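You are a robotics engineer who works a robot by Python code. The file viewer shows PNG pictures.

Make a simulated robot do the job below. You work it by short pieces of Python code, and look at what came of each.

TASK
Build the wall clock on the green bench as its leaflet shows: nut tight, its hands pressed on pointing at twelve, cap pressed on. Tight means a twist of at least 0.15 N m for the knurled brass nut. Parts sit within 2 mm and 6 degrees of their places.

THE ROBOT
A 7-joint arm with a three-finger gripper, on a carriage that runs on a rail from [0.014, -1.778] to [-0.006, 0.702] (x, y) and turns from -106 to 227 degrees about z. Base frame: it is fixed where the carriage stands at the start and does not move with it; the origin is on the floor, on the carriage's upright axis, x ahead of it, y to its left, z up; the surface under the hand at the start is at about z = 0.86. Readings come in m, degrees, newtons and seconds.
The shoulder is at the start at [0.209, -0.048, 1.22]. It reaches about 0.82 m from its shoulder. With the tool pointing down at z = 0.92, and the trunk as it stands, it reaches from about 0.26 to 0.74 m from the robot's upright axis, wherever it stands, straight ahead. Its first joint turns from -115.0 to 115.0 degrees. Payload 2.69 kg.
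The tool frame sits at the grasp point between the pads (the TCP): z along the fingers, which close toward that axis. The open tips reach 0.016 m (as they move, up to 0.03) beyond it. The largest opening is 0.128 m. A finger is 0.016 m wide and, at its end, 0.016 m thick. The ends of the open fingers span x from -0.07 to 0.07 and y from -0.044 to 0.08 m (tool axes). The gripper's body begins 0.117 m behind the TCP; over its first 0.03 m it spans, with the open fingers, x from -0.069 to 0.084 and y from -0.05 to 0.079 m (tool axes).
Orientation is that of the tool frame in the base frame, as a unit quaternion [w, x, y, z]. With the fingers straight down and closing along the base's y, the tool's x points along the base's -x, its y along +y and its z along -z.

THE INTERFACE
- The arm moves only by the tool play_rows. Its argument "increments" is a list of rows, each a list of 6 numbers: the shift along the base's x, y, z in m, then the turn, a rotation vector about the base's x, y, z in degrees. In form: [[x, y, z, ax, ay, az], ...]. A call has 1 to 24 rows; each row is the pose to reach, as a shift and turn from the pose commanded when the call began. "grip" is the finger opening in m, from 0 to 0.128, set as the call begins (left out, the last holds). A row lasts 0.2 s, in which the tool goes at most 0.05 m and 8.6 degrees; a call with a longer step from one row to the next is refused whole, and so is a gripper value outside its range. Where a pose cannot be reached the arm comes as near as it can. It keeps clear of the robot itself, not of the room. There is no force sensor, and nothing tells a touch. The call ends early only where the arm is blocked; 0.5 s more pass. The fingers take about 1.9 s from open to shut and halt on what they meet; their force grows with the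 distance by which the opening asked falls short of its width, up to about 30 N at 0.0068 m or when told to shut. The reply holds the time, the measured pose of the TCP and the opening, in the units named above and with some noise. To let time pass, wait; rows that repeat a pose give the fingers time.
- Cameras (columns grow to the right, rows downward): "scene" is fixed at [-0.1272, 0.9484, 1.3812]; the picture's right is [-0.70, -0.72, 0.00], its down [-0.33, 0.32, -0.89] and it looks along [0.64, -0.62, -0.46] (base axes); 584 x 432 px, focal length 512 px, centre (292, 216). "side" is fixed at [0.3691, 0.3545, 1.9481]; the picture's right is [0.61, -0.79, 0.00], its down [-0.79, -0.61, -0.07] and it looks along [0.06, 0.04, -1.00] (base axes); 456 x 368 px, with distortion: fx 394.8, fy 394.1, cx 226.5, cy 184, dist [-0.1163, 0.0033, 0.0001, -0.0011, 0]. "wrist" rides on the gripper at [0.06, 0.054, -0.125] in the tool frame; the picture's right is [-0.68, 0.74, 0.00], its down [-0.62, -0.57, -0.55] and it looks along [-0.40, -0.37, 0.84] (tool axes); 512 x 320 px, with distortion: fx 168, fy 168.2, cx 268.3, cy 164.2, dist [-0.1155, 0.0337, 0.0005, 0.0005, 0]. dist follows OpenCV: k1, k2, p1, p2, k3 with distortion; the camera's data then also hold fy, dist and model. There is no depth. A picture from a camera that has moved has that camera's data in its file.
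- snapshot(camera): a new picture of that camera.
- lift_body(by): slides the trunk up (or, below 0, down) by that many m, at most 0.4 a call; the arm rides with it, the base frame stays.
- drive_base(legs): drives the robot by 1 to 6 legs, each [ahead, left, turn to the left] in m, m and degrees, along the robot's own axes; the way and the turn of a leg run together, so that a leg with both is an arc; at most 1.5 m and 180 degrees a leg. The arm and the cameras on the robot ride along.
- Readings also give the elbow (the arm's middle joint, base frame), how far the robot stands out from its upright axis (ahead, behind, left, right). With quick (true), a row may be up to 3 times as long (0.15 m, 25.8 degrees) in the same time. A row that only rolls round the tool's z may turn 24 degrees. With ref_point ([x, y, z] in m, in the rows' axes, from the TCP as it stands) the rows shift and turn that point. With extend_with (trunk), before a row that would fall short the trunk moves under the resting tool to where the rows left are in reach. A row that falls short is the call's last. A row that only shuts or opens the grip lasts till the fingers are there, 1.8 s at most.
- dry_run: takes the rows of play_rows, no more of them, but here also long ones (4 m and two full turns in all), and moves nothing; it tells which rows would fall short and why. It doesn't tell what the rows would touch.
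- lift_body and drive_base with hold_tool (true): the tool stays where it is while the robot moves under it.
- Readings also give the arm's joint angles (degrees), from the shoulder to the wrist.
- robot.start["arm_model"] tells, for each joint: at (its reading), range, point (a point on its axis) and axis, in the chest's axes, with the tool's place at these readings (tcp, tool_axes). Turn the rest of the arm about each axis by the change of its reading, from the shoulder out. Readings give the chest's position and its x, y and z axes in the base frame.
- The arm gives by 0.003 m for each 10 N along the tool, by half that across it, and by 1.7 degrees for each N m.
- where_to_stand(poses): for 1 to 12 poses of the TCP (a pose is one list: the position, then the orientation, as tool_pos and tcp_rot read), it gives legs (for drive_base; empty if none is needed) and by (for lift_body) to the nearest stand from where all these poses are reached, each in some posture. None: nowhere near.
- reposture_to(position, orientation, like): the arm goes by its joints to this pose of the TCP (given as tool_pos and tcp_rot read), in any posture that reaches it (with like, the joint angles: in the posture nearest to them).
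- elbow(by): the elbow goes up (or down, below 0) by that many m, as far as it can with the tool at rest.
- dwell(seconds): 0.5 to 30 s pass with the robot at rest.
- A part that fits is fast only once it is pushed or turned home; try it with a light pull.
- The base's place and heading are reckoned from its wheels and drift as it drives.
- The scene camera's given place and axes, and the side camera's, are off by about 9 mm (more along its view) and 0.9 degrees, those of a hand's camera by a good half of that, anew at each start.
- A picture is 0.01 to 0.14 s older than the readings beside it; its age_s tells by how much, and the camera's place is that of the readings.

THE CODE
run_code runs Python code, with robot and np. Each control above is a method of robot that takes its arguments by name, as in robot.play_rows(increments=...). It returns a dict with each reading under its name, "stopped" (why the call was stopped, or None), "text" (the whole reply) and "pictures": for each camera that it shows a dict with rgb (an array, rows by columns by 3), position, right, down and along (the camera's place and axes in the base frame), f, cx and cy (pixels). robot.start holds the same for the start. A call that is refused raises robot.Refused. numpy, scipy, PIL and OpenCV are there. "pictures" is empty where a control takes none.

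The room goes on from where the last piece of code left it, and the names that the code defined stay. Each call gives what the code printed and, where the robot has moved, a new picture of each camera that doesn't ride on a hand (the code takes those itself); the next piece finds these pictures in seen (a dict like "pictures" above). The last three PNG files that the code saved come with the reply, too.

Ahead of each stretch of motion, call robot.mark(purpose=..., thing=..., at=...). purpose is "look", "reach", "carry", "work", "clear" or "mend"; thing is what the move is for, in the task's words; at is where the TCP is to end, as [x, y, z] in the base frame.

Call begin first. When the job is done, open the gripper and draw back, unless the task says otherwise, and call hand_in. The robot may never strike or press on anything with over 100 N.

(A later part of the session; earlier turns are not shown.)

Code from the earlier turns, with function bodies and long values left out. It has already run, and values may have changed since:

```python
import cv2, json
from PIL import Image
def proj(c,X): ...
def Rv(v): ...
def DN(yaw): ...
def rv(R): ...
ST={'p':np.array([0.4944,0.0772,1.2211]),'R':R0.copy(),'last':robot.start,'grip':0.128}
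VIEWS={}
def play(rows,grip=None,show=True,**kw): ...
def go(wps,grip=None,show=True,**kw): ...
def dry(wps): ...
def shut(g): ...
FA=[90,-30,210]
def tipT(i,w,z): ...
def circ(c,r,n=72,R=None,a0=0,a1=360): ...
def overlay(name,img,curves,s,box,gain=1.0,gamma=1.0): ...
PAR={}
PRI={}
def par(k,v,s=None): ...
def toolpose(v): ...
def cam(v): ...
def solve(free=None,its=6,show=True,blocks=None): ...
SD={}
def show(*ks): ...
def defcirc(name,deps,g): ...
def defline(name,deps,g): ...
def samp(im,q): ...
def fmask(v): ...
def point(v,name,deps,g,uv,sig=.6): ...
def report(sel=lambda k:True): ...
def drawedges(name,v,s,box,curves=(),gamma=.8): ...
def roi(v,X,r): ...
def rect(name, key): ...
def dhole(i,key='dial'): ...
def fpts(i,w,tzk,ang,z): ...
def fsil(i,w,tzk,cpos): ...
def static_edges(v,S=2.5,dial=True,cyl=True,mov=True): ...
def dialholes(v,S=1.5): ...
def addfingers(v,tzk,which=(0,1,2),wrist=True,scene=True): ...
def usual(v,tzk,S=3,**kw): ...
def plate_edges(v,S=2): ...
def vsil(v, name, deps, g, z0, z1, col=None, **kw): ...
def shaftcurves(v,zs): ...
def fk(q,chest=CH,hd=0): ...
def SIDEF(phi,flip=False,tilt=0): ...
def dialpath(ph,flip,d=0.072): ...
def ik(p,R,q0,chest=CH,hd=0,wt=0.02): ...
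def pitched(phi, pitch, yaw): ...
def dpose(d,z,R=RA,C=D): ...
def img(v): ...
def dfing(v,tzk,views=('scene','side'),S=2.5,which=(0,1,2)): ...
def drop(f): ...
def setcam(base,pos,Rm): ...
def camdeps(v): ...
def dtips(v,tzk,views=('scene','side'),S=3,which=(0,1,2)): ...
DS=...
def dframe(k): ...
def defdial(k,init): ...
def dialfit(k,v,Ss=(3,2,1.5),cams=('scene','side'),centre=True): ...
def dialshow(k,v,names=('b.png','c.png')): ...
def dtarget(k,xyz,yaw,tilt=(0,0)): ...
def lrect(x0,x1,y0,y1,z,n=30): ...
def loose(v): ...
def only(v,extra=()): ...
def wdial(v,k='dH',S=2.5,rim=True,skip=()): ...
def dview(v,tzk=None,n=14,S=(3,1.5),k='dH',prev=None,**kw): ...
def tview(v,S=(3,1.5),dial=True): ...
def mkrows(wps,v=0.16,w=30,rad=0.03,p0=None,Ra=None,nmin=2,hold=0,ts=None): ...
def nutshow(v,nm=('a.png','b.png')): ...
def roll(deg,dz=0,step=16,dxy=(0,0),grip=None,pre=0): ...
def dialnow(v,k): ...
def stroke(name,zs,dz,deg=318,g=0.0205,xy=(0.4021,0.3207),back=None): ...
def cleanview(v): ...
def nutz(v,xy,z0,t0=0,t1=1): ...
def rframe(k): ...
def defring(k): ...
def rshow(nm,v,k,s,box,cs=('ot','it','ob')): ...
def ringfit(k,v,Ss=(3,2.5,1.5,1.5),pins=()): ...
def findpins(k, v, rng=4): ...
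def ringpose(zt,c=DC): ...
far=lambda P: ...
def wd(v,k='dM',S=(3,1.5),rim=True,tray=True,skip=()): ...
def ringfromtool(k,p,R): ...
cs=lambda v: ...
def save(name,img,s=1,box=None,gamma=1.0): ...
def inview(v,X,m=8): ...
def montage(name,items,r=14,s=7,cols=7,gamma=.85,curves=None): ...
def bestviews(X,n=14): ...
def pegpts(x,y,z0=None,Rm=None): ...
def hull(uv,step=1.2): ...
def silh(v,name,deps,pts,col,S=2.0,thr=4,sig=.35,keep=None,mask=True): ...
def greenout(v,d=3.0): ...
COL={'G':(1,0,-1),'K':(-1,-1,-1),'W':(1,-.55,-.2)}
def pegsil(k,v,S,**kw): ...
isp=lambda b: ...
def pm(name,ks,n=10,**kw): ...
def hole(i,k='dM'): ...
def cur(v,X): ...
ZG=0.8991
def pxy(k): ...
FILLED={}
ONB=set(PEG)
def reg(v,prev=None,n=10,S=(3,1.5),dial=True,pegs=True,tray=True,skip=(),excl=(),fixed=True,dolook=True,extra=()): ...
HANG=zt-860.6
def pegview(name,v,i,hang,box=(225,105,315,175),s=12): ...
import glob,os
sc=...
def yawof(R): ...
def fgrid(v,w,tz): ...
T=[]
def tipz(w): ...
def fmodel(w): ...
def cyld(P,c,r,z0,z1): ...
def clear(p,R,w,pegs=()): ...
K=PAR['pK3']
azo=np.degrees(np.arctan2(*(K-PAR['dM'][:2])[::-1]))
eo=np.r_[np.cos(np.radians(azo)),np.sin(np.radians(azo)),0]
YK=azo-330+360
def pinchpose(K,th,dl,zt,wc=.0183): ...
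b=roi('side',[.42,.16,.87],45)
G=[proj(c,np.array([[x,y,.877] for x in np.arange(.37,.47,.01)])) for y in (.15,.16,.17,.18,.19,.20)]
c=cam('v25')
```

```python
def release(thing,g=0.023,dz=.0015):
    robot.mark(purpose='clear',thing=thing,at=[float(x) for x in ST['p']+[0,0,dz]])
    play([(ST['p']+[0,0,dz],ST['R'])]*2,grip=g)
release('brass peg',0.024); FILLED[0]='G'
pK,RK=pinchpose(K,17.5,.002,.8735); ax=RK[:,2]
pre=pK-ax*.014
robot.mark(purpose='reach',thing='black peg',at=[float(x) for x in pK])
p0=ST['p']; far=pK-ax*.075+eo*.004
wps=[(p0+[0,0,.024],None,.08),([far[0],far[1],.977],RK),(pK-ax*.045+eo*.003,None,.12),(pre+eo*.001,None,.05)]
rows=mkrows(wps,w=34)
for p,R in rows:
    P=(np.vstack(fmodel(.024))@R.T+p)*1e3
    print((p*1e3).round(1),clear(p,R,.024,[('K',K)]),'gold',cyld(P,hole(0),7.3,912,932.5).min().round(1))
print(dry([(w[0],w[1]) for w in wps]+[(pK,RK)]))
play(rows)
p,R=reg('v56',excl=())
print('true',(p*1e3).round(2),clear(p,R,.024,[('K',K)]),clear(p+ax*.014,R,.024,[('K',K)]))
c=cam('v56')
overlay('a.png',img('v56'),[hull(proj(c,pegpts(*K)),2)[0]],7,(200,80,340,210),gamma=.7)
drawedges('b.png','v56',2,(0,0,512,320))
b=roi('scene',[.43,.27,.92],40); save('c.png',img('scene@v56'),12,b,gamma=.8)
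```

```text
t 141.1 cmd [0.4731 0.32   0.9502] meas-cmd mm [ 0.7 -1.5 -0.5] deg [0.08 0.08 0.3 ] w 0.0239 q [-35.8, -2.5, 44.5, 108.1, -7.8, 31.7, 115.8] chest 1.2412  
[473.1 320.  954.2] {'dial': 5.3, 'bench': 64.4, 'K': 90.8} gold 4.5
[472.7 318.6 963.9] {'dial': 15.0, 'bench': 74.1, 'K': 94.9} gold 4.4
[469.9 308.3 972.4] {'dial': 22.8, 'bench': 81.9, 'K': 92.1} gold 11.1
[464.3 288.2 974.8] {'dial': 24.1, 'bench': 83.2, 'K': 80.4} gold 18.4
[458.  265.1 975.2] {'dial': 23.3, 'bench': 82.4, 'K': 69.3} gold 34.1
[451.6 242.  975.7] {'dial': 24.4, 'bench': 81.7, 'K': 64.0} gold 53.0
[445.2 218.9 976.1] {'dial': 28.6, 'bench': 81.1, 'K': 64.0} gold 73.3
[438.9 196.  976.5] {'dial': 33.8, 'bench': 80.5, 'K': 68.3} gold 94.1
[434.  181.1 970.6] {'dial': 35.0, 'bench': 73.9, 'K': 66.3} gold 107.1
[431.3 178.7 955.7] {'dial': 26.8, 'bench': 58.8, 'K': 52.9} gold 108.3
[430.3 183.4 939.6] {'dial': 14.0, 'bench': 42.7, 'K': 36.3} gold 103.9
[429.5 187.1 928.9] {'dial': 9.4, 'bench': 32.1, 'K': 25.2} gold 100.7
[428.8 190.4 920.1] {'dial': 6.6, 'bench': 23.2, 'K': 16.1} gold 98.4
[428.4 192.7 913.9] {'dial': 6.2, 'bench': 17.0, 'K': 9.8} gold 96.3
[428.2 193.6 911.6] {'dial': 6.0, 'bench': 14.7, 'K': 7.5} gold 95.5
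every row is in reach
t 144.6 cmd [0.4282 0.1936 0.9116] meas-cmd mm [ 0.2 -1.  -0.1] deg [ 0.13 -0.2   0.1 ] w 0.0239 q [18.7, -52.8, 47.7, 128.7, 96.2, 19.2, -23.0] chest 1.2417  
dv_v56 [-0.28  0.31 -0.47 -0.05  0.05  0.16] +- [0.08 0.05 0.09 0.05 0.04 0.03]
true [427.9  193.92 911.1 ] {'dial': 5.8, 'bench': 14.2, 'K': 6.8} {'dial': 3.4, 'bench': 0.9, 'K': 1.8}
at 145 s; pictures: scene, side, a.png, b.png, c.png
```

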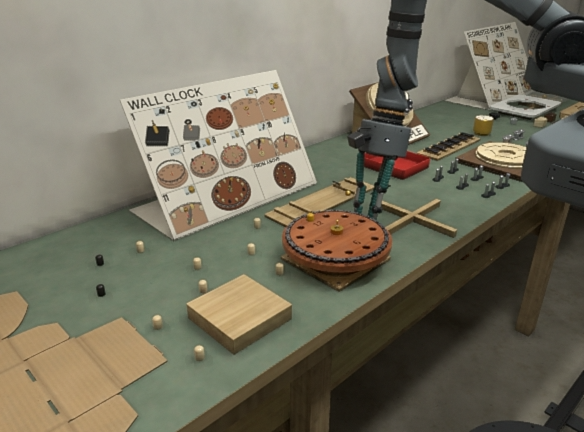

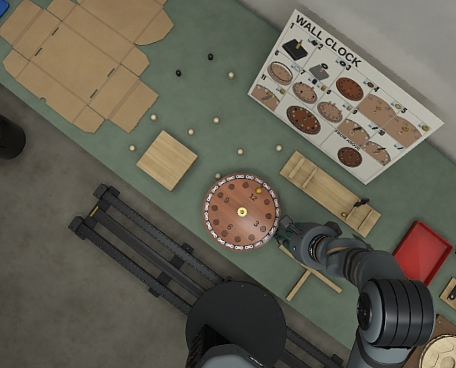

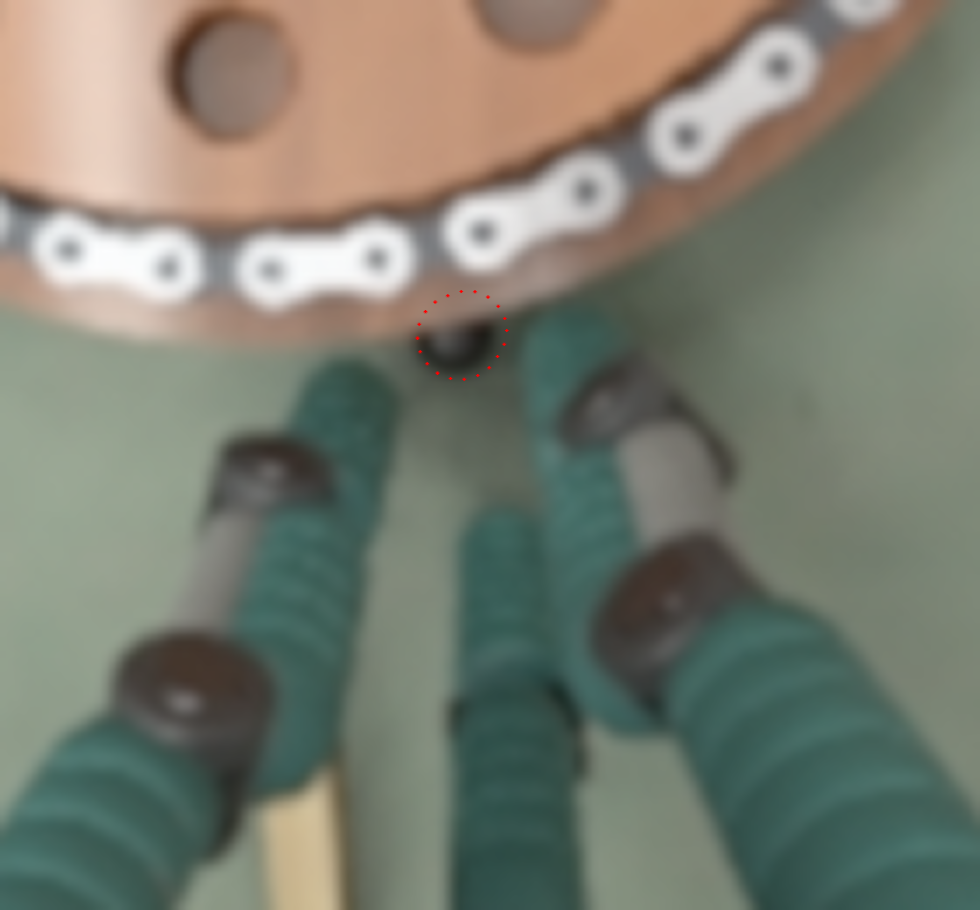

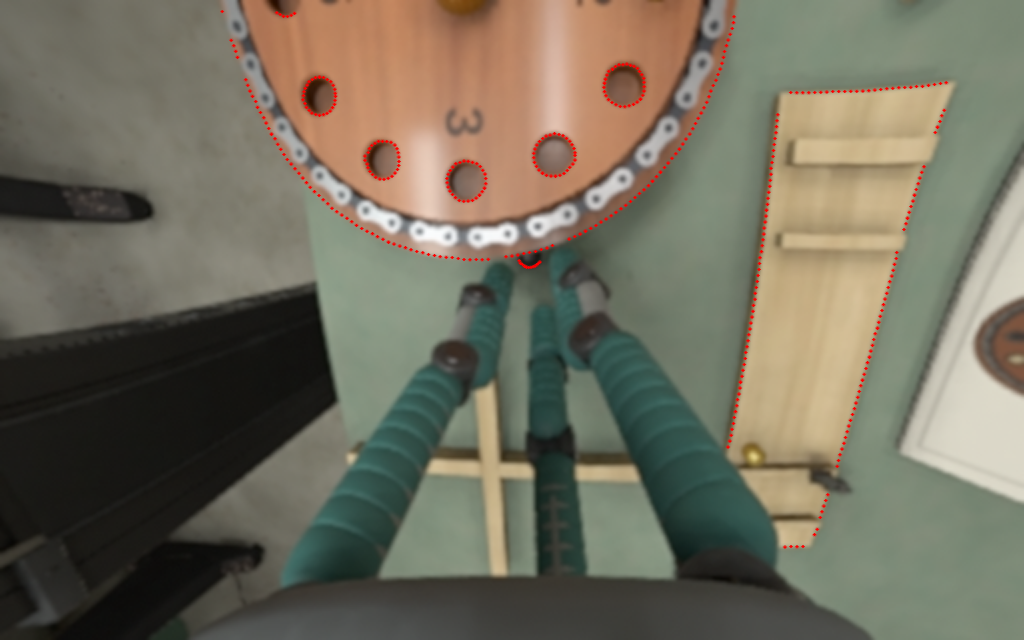

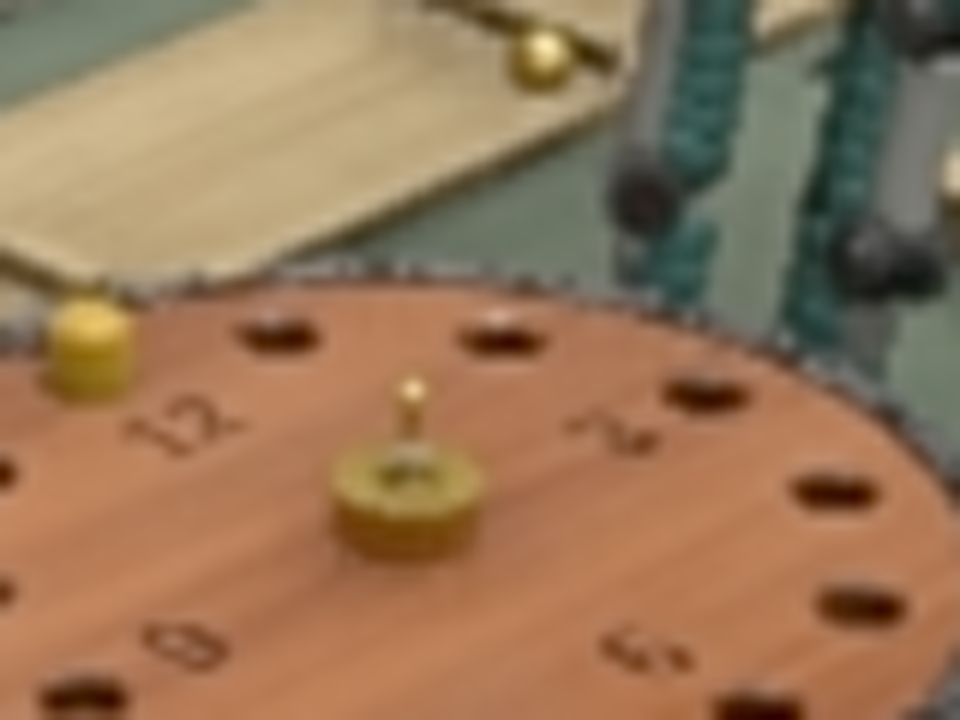

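```python
par('pegsK',PAR['pegs'].copy())
def pegpts2(x,y,dr):
    o=PAR['pegs'].copy(); PAR['pegs']=o+[dr,2*dr,0,-dr]; Q=pegpts(x,y); PAR['pegs']=o; return Q
for v in ('v56','v25','v19','v20','v20g','v3','side@v9','v1','v2','v4'):
    par('tmp',[*K,0]); PRI['tmp']=(PAR['tmp'].copy(),np.array([3,3,1.]))
    for S in (2,1.5,1.5):
        n=silh(v,'tmp',['tmp'],lambda:pegpts2(*PAR['tmp']),(-1,-1,-1),S=S,keep=greenout(v,2.5),mask=False)
        if n: solve(free=['tmp'],blocks=lambda b:b==('e',v,'tmp'),show=False)
    print(v,n,PAR['tmp'].round(2),SD.get('tmp',np.zeros(3)).round(2))
    drop(lambda k:len(k)>2 and k[2]=='tmp')
c=cam('v56'); save('a.png',img('v56'),16,(240,110,295,150),gamma=.7)
```

```text
v56 11 [422.48 217.63  -0.11] [0.3  0.78 0.58]
v25 17 [422.48 217.67  -0.15] [0.24 0.4  0.26]
v19 48 [424.13 216.56  -0.03] [0.22 0.16 0.09]
v20 54 [423.41 216.71   0.  ] [0.21 0.15 0.08]
v20g 59 [423.49 216.67  -0.02] [0.21 0.15 0.08]
v3 96 [422.91 217.53   0.17] [0.13 0.13 0.06]
side@v9 14 [422.35 217.26  -0.01] [0.52 0.55 0.33]
v1 29 [422.69 217.2   -0.07] [0.25 0.23 0.15]
v2 0 [423.35 217.11   0.  ] [0.25 0.23 0.15]
v4 12 [422.73 217.9   -0.16] [0.68 0.54 0.47]
at 145 s; pictures: a.png
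```

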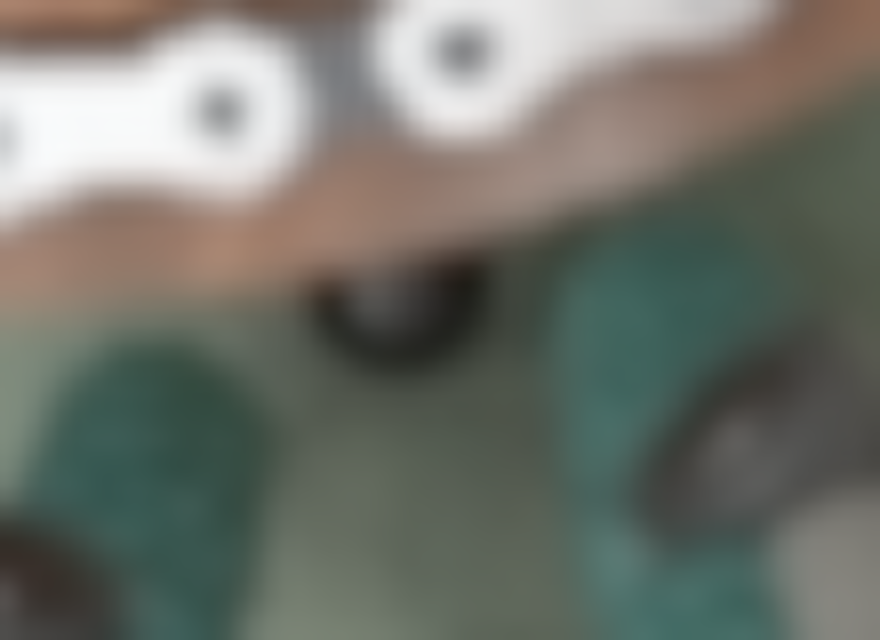

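```python
PAR['pK3']=np.array([422.55,217.5]); K=PAR['pK3'].copy()
pK,RK=pinchpose(K,17.5,.002,.8735); print(clear(pK,RK,.024,[('K',K)]))
tgt=pK-PAR['dv_v56'][:3]*1e-3*.8
go([(tgt-ax*.008,None),(tgt,None)],v=.025)
p,R=reg('v57',prev='v56',excl=('K3',))
print('true',(p*1e3).round(2),'want',(pK*1e3).round(2),clear(p,R,.024,[('K',K)]))
c=cam('v57')
overlay('a.png',img('v57'),[hull(proj(c,pegpts(*K)),2)[0]]+[proj(c,p+circ(tipT(i,.024,.0291),.008,20)@R.T) for i in range(3)],11,(220,100,320,180),gamma=.7)
b=roi('scene',[.43,.22,.92],30); save('c.png',img('scene@v57'),14,b,gamma=.8)
```

```text
{'dial': 2.2, 'bench': 1.3, 'K': 2.0}
t 146.0 cmd [0.4266 0.1989 0.8986] meas-cmd mm [ 0.2 -2.6  0.4] deg [ 0.13 -0.2   0.1 ] w 0.0239 q [20.7, -56.3, 50.6, 126.3, 99.7, 19.3, -25.2] chest 1.2417  
dv_v57 [-0.11 -0.29  0.1  -0.06  0.05  0.15] +- [0.07 0.04 0.09 0.04 0.03 0.02]
true [426.45 198.56 898.71] want [426.33 199.1  898.23] {'dial': 2.6, 'bench': 1.8, 'K': 2.0}
at 146 s; pictures: scene, side, a.png, c.png
```

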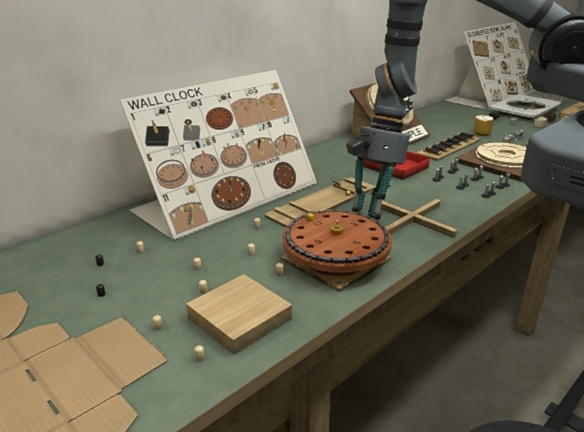

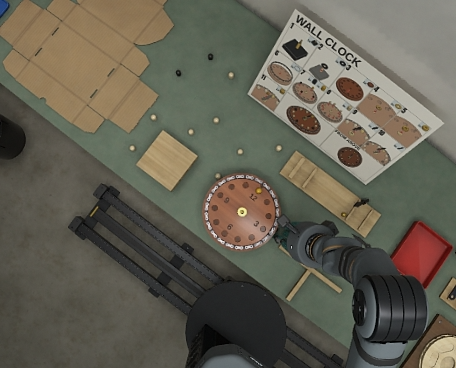

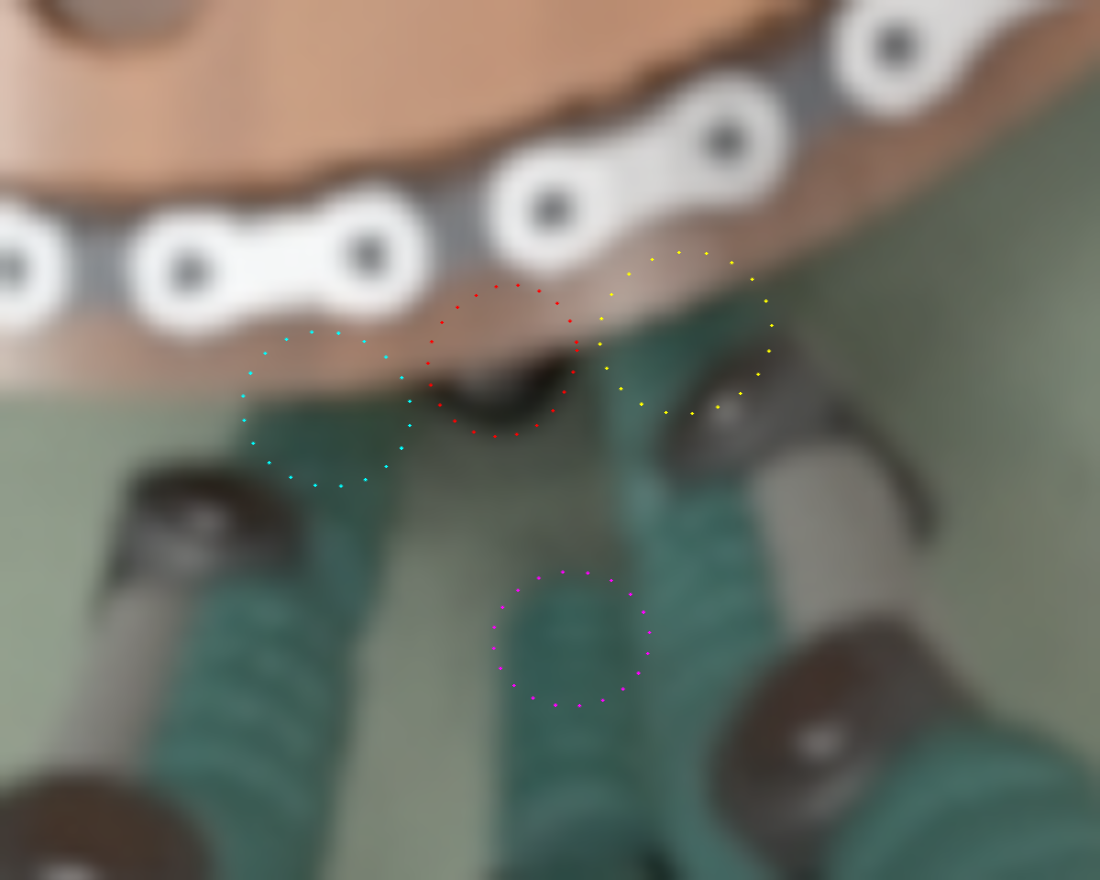

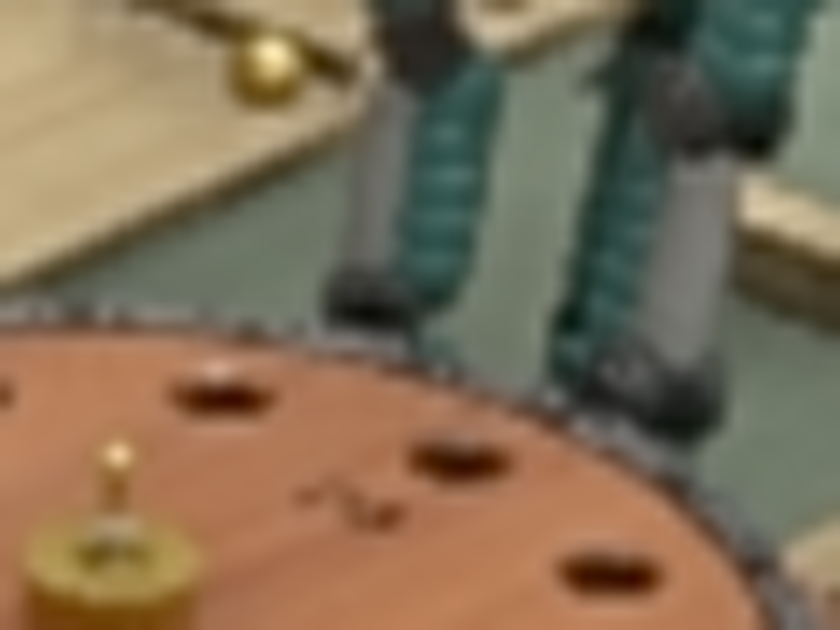

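```python
go([(ST['p']+[-.0002,.0008,-.0008],None)],v=.015)
shut(0.0135)
p,R=reg('v58',prev='v57',excl=('K3',))
w=ST['last']['width']
print('true',(p*1e3).round(2),'want',(pK*1e3).round(2),clear(p,R,w,[('K',K)]))
c=cam('v58')
overlay('a.png',img('v58'),[hull(proj(c,pegpts(*K)),2)[0]]+[proj(c,p+circ(tipT(i,w,.0286),.008,20)@R.T) for i in range(3)],11,(220,100,320,180),gamma=.7)
```

```text
t 146.7 cmd [0.4264 0.1997 0.8978] meas-cmd mm [-1.2 -0.9 -1.4] deg [ 0.07 -0.05  0.12] w 0.0239 q [20.7, -56.6, 50.9, 126.1, 100.0, 19.3, -25.3] chest 1.2417  
t 147.5 cmd [0.4264 0.1997 0.8978] meas-cmd mm [-1.2 -1.  -1.3] deg [ 0.13 -0.2   0.1 ] w 0.0178 q [20.8, -56.7, 50.8, 126.1, 100.1, 19.2, -25.3] chest 1.2417  
dv_v58 [-0.43  0.   -0.08 -0.07  0.05  0.19] +- [0.07 0.04 0.09 0.04 0.03 0.02]
true [425.93 199.65 897.73] want [426.33 199.1  898.23] {'dial': 2.5, 'bench': 2.3, 'K': -0.9}
at 148 s; pictures: scene, side, a.png
```

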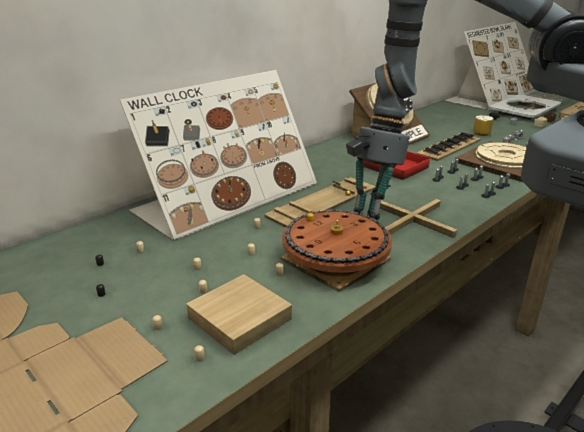

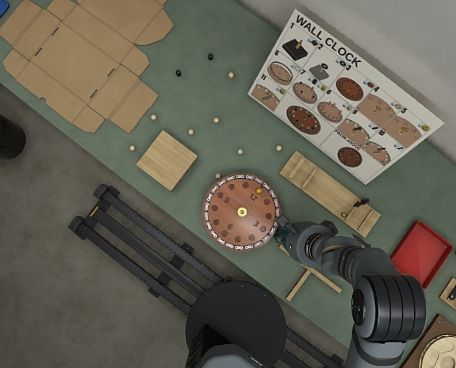

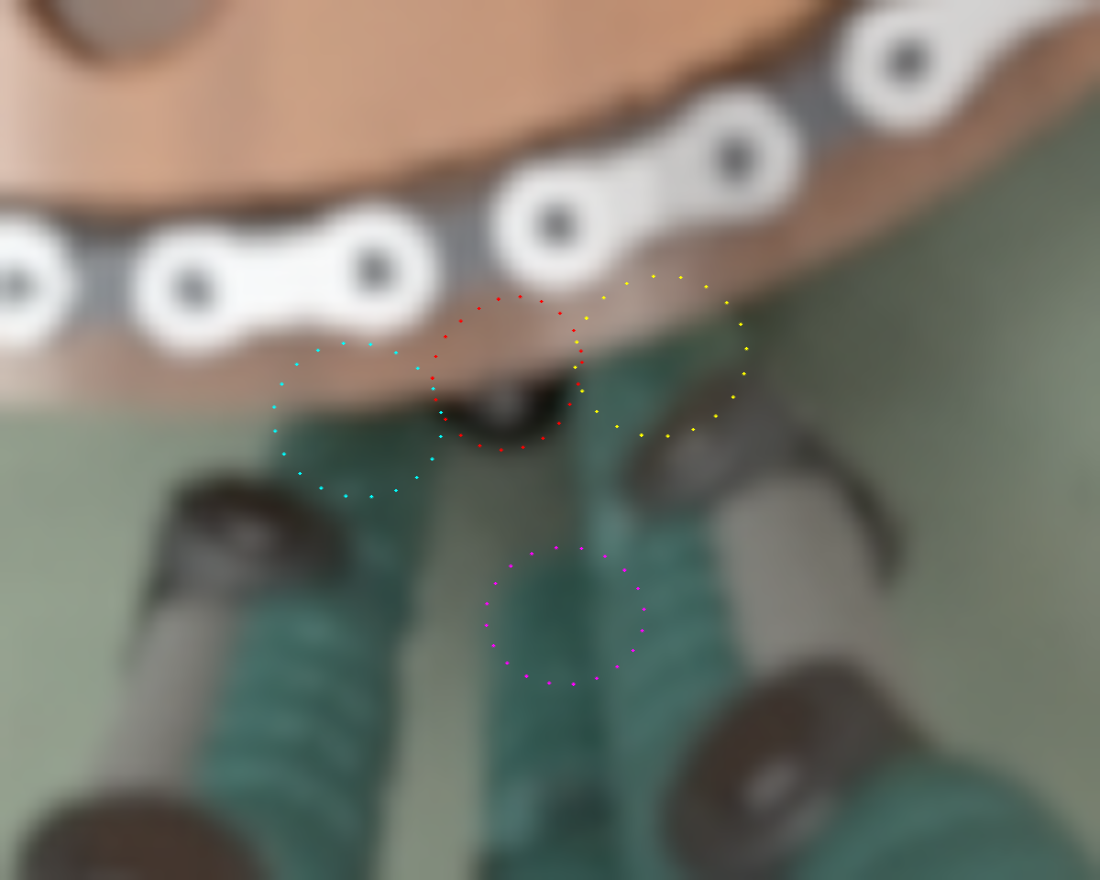

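```python
p0=ST['p'].copy(); D=np.array([.014,-.0245,0])
robot.mark(purpose='carry',thing='black peg',at=[float(x) for x in p0+D])
go([(p0+D*.08+[0,0,.003],None,.02),(p0+D+[0,0,.003],None,.05),(p0+D+[0,0,.0001],None,.015)])
p,R=reg('v59',prev='v58',excl=('K3',))
w=ST['last']['width']; K2=K+(p-toolpose('v58')[0])[:2]*1e3; print(K2,(p-toolpose('v58')[0])*1e3)
c=cam('v59')
overlay('a.png',img('v59'),[hull(proj(c,pegpts(*K2)),2)[0]],11,(220,100,320,180),gamma=.7)
b=roi('side',[.437,.193,.88],25); save('c.png',img('side@v59'),16,b,gamma=.7)
```

```text
t 149.0 cmd [0.4404 0.1752 0.8979] meas-cmd mm [-0.1 -0.1  0.5] deg [ 0.23 -0.01  0.23] w 0.0178 q [21.3, -51.7, 50.9, 126.1, 94.4, 19.6, -25.3] chest 1.2417  
dv_v59 [ 0.25  0.29  0.04 -0.02  0.08  0.16] +- [0.07 0.04 0.08 0.04 0.03 0.03]
[437.2301 193.2878] [ 14.6801 -24.2122   0.2247]
at 149 s; pictures: scene, side, a.png, c.png
```

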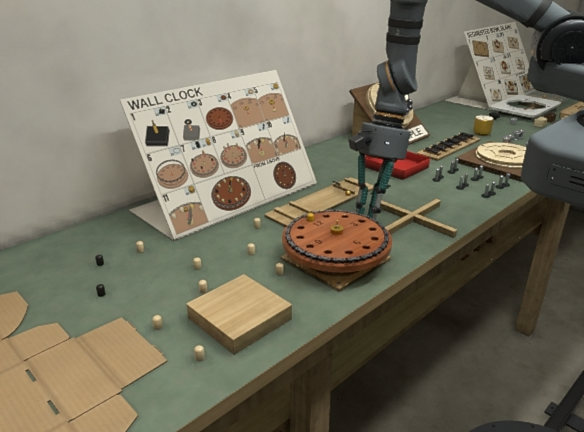

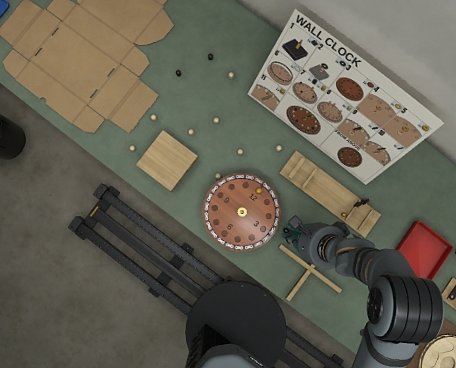

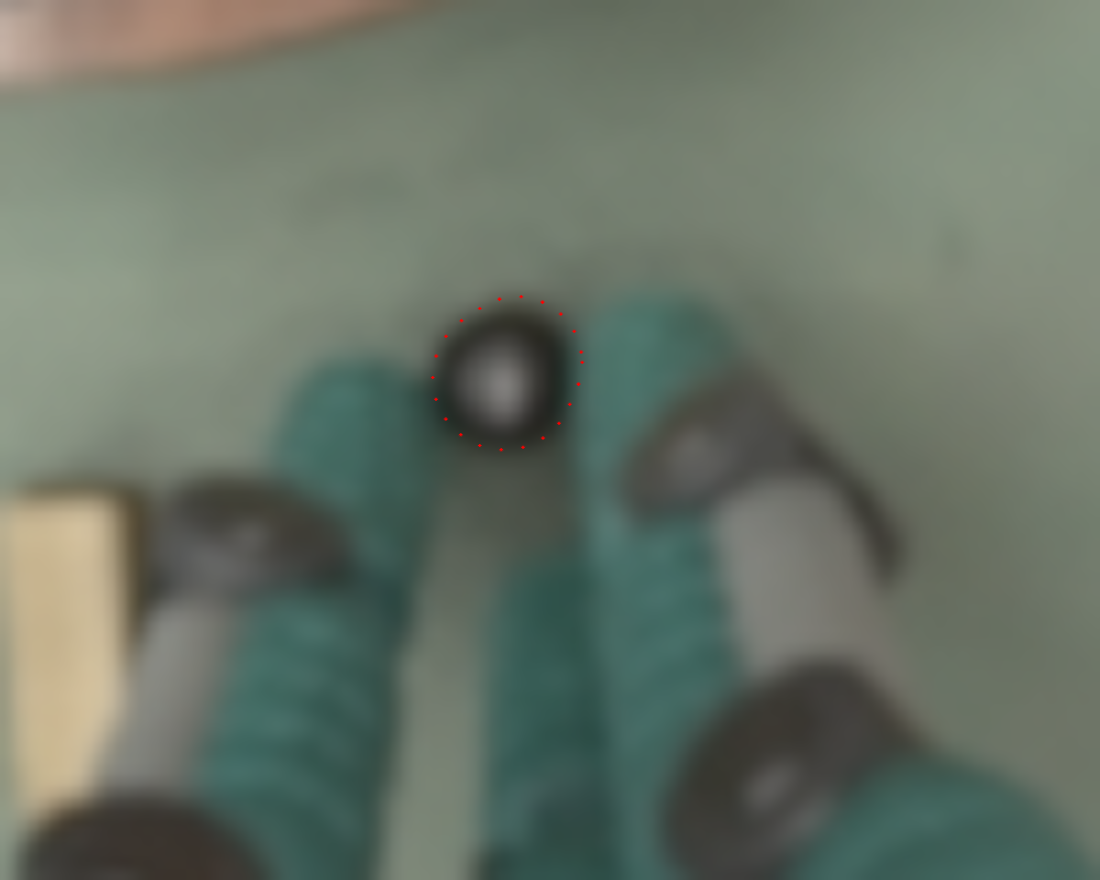

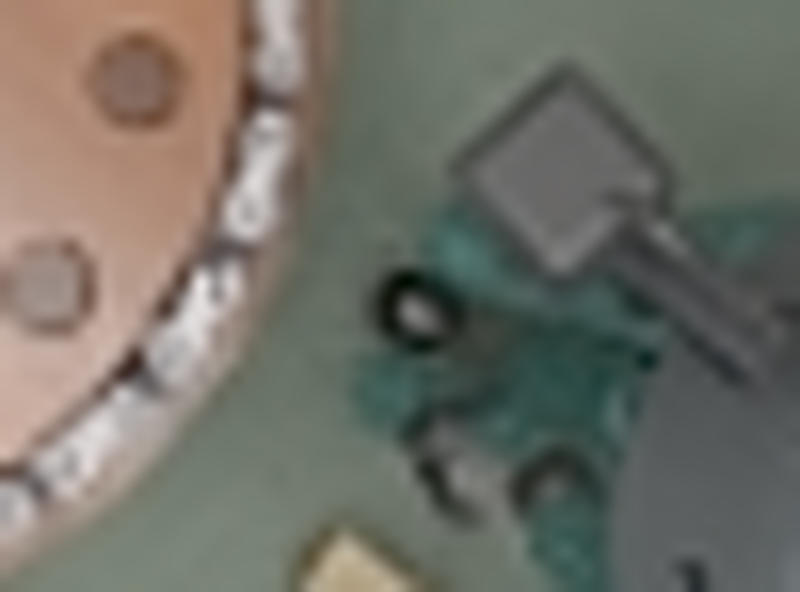

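```python
robot.mark(purpose='reach',thing='black peg',at=[K2[0]*1e-3,K2[1]*1e-3,ZG])
shut(0.026)
p,R=reg('v60',prev='v59',excl=('K3',))
def pegfit(v,xy,kind,keep=None,mask=False):
    par('tmp',[*xy,0]); PRI['tmp']=(PAR['tmp'].copy(),np.array([5,5,.5]))
    for S in (2.5,1.5,1.5):
        n=silh(v,'tmp',['tmp'],lambda:pegpts2(*PAR['tmp']),COL[kind],S=S,keep=keep,mask=mask,thr=2 if kind=='W' else 4)
        if n: solve(free=['tmp'],blocks=lambda b:b==('e',v,'tmp'),show=False)
    drop(lambda k:len(k)>2 and k[2]=='tmp'); print('peg',n,PAR['tmp'].round(2),SD['tmp'].round(2)); return PAR['tmp'][:2].copy()
K2=pegfit('v60',K2,'K')
c=cam('v60'); overlay('a.png',img('v60'),[hull(proj(c,pegpts(*K2)),2)[0]],11,(220,100,320,180),gamma=.7)
Rn=DN(YK); tz=tipz(.026); t0=ST['p']+ST['R'][:,2]*tz; t1=np.r_[K2*1e-3-[.0001,.0001],ZG-tz]
rows=[]; n=6
for j in range(1,n+1):
    a=j/n; a=a*a*(3-2*a); Rj=Rv(a*rv(Rn@ST['R'].T))@ST['R']; tj=t0+a*(t1-t0); rows.append((tj-Rj[:,2]*tz,Rj)); print((rows[-1][0]*1e3).round(1),clear(*rows[-1],.026,[('K',K2)]))
```

```text
t 149.5 cmd [0.4404 0.1752 0.8979] meas-cmd mm [-0.1 -0.3  0.5] deg [ 0.18 -0.11  0.21] w 0.0261 q [21.4, -51.9, 50.9, 126.1, 94.6, 19.6, -25.5] chest 1.2417  
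dv_v60 [ 0.31 -0.05 -0.3   0.01  0.02  0.17] +- [0.07 0.04 0.08 0.04 0.03 0.03]
peg 36 [436.94 192.56  -0.15] [0.17 0.18 0.11]
[440.1 176.4 898.1] {'dial': 24.9, 'bench': 1.2, 'K': 2.7}
[439.5 179.6 898.5] {'dial': 21.0, 'bench': 2.7, 'K': 2.9}
[438.6 183.8 898.8] {'dial': 15.9, 'bench': 4.8, 'K': 3.3}
[437.8 187.9 899. ] {'dial': 10.9, 'bench': 6.9, 'K': 4.3}
[437.1 191.2 899.1] {'dial': 7.0, 'bench': 8.5, 'K': 5.1}
[436.8 192.5 899.1] {'dial': 5.5, 'bench': 9.1, 'K': 5.6}
at 150 s; pictures: scene, side, a.png
```

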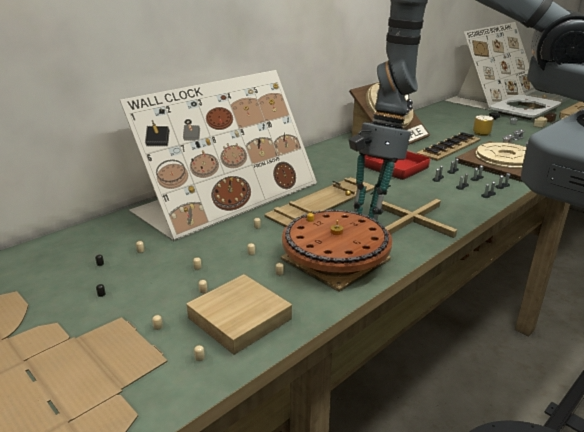

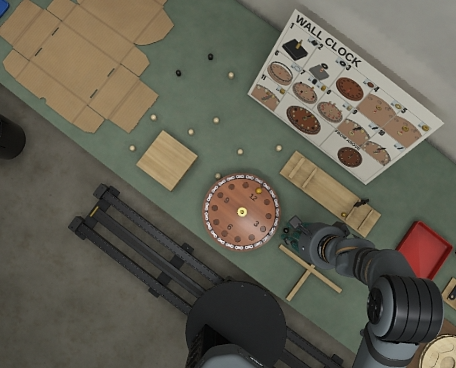

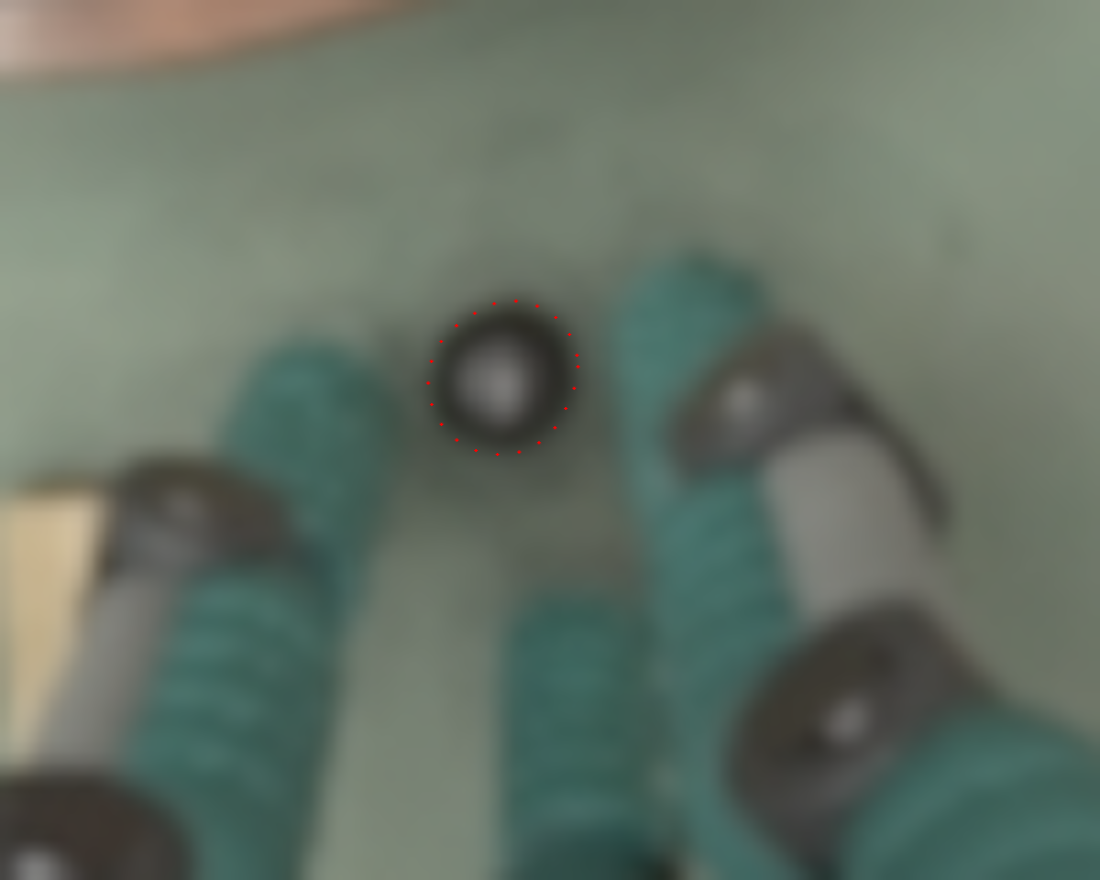

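```python
rows=[]; n=8
for j in range(1,n+1):
    a=j/n; a=a*a*(3-2*a); Rj=Rv(a*rv(Rn@ST['R'].T))@ST['R']; tj=t0+a*(t1-t0); rows.append((tj-Rj[:,2]*tz,Rj))
play(rows)
PAR['pK3']=K2.copy()
p,R=reg('v61',excl=('K3',))
K2b=pegfit('v61',K2,'K'); print('tool',(p*1e3).round(2))
c=cam('v61'); overlay('a.png',img('v61'),[hull(proj(c,pegpts(*K2)),2)[0]],11,(220,100,320,180),gamma=.7)
```

```text
t 151.4 cmd [0.4368 0.1925 0.8991] meas-cmd mm [ 1.8 -1.  -0.3] deg [0.26 0.01 0.12] w 0.0261 q [-17.0, -15.4, 47.0, 132.9, 86.1, 0.4, -5.7] chest 1.2417  
dv_v61 [ 0.24  0.02 -0.69  0.25  0.06  0.14] +- [0.06 0.03 0.08 0.05 0.03 0.02]
peg 40 [436.61 193.32  -0.28] [0.16 0.22 0.1 ]
tool [437.08 192.48 898.41]
at 151 s; pictures: scene, side, a.png
```

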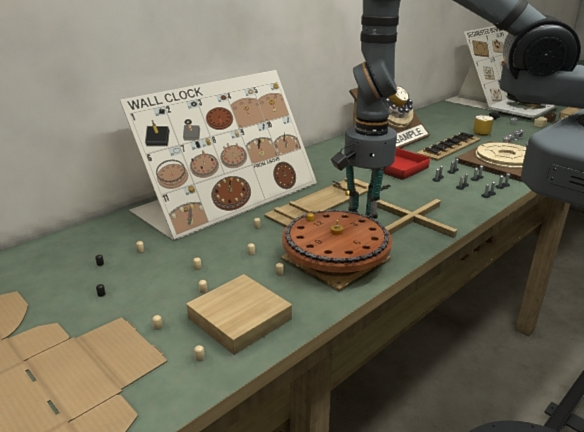

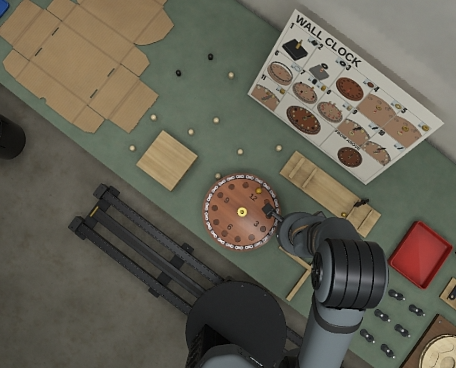

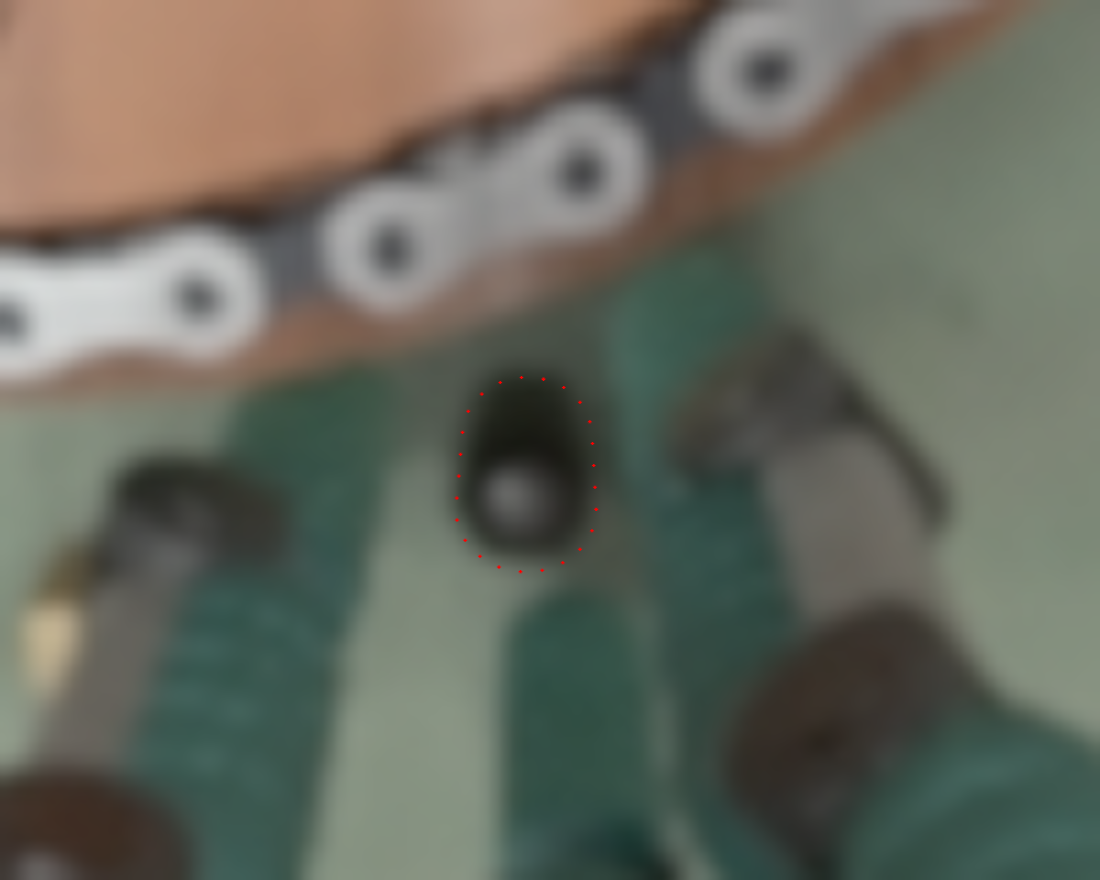

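```python
VN=[61]
def nv(): VN[0]+=1; return 'v%d'%VN[0]
def lastv(): return 'v%d'%VN[0]
NAME={'G':'brass peg','K':'black peg','W':'light peg'}
OFF=np.zeros(3)   # true minus commanded, mean, m
def grab(k,zb=860.6):
    global HANG
    v0=lastv(); shut(0.007); v=nv(); reg(v,prev=v0,excl=(k,),fixed=False); ONB.discard(k)
    HANG=(toolpose(v)[0][2]+toolpose(v0)[0][2])/2*1e3-zb; print('hang',round(HANG,2),'w',ST['last']['width'])
    assert .0125<ST['last']['width']<.015
def w2c(p):   # world -> commanded
    return np.array(p,float)-OFF
def over(k,i,R=None,zc=.985,via=()):
    h=hole(i)*1e-3; t=w2c([h[0],h[1],h[2]+HANG*1e-3+.004]); p0=ST['p']
    robot.mark(purpose='carry',thing=NAME[k[0]],at=[float(t[0]),float(t[1]),float(t[2]-.011)])
    wps=[(p0+[0,0,.02],None,.08),([p0[0],p0[1],zc-.005],None),*via,([t[0],t[1],zc+.003],R,.18),(t,None,.055)]
    play(mkrows(wps,w=36)); v=nv(); p,Rr=reg(v); b=p*1e3+Rr[:,2]*HANG
    print('peg bottom',b.round(2),'hole',hole(i).round(2),'err',(b-hole(i)).round(2))
    A=pegview(None,v,i,HANG,s=9); B=drawedges(None,v,2,(0,0,512,320))[:A.shape[0]]
    Image.fromarray(np.hstack([A,B])).save('a.png'); return b-hole(i)
OFF[:]=[.0002,.0001,-.0003]
grab('K3'); e=over('K3',3)
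```

```text
t 152.4 cmd [0.4368 0.1925 0.8991] meas-cmd mm [ 1.7 -0.7 -0.4] deg [0.26 0.01 0.12] w 0.0132 q [-16.9, -15.6, 47.0, 132.9, 86.2, 0.3, -5.6] chest 1.2417  
dv_v62 [ 0.14  0.6  -0.69  0.18  0.01  0.26] +- [0.06 0.03 0.08 0.05 0.03 0.02]
hang 37.81 w 0.0132
t 156.6 cmd [0.4006 0.2502 0.9616] meas-cmd mm [ 0.6 -0.4  0.6] deg [0.26 0.01 0.12] w 0.0136 q [-14.3, -33.6, 34.1, 131.6, -3.1, 16.3, 91.0] chest 1.2394  
dv_v63 [ 0.81 -0.42 -0.86  0.26  0.11  0.3 ] +- [0.1  0.09 0.13 0.06 0.05 0.03]
peg bottom [401.34 249.95 922.95] hole [400.81 250.29 919.51] err [ 0.53 -0.35  3.44]
at 157 s; pictures: scene, side, a.png
```

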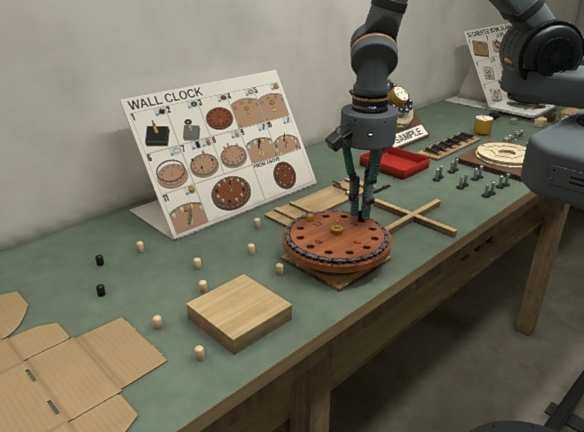

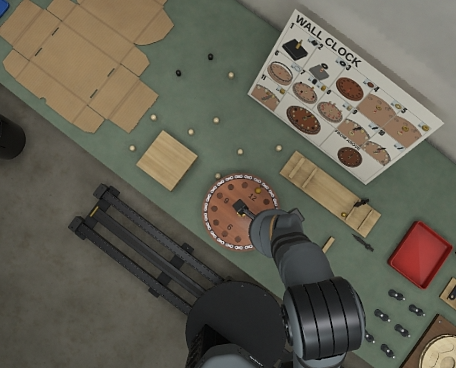

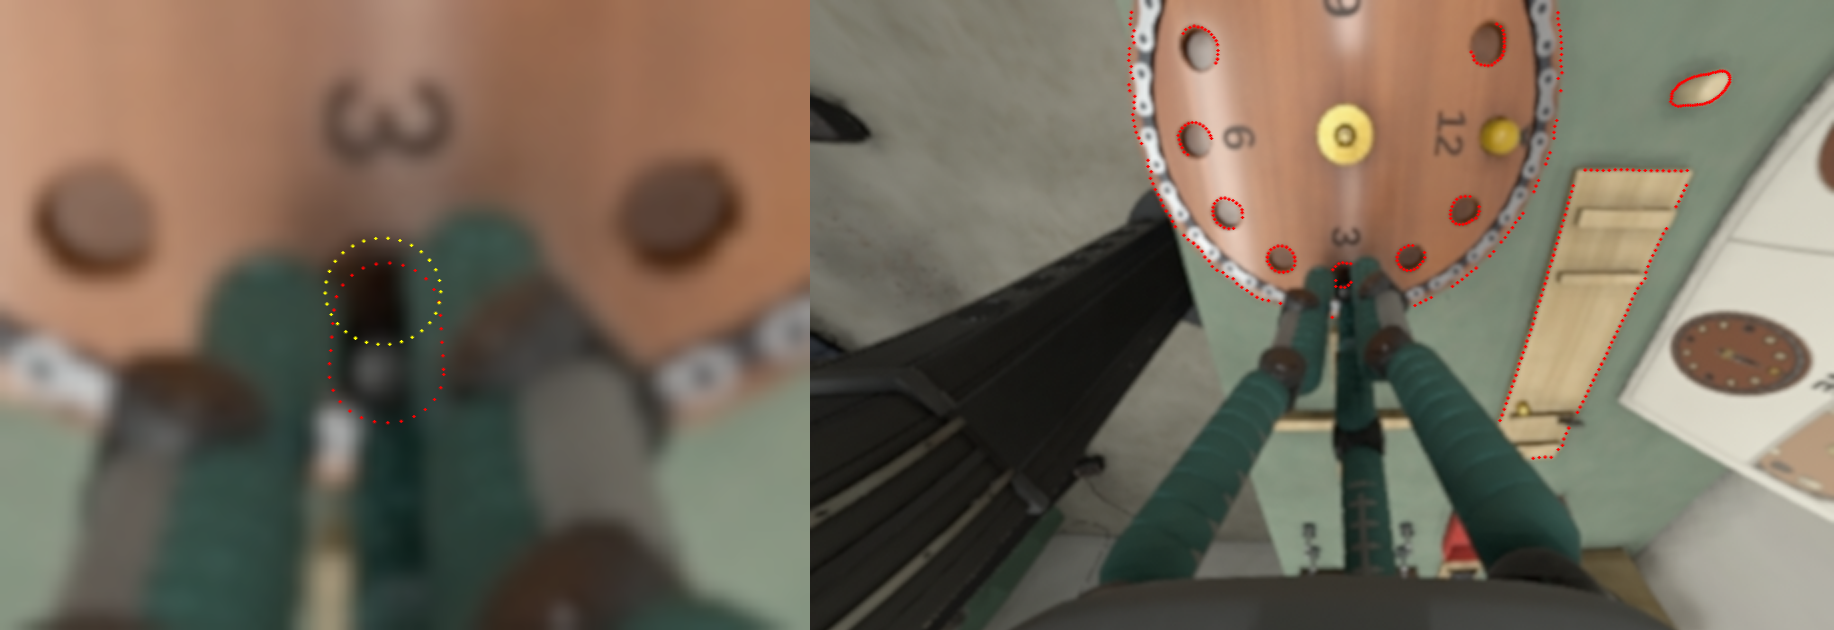

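```python
def scenepeg(name,v,i,hang,r=16,s=22):
    p,R=toolpose(v); c=cam('scene'); b=p*1e3+R[:,2]*hang
    return overlay(name,img('scene@'+v),[hull(proj(c,pegpts(b[0],b[1],b[2]+1,R@np.diag([1,-1,-1]))),1)[0],proj(c,circ(hole(i)*1e-3,DS['hr']*1e-3,20))],s,roi('scene',hole(i)*1e-3+[0,0,.01],r),gamma=.6)
scenepeg('b.png','v63',3,HANG)
save('c.png',img('v63'),18,(245,120,295,165),gamma=.5)
```

```text
at 157 s; pictures: b.png, c.png
```

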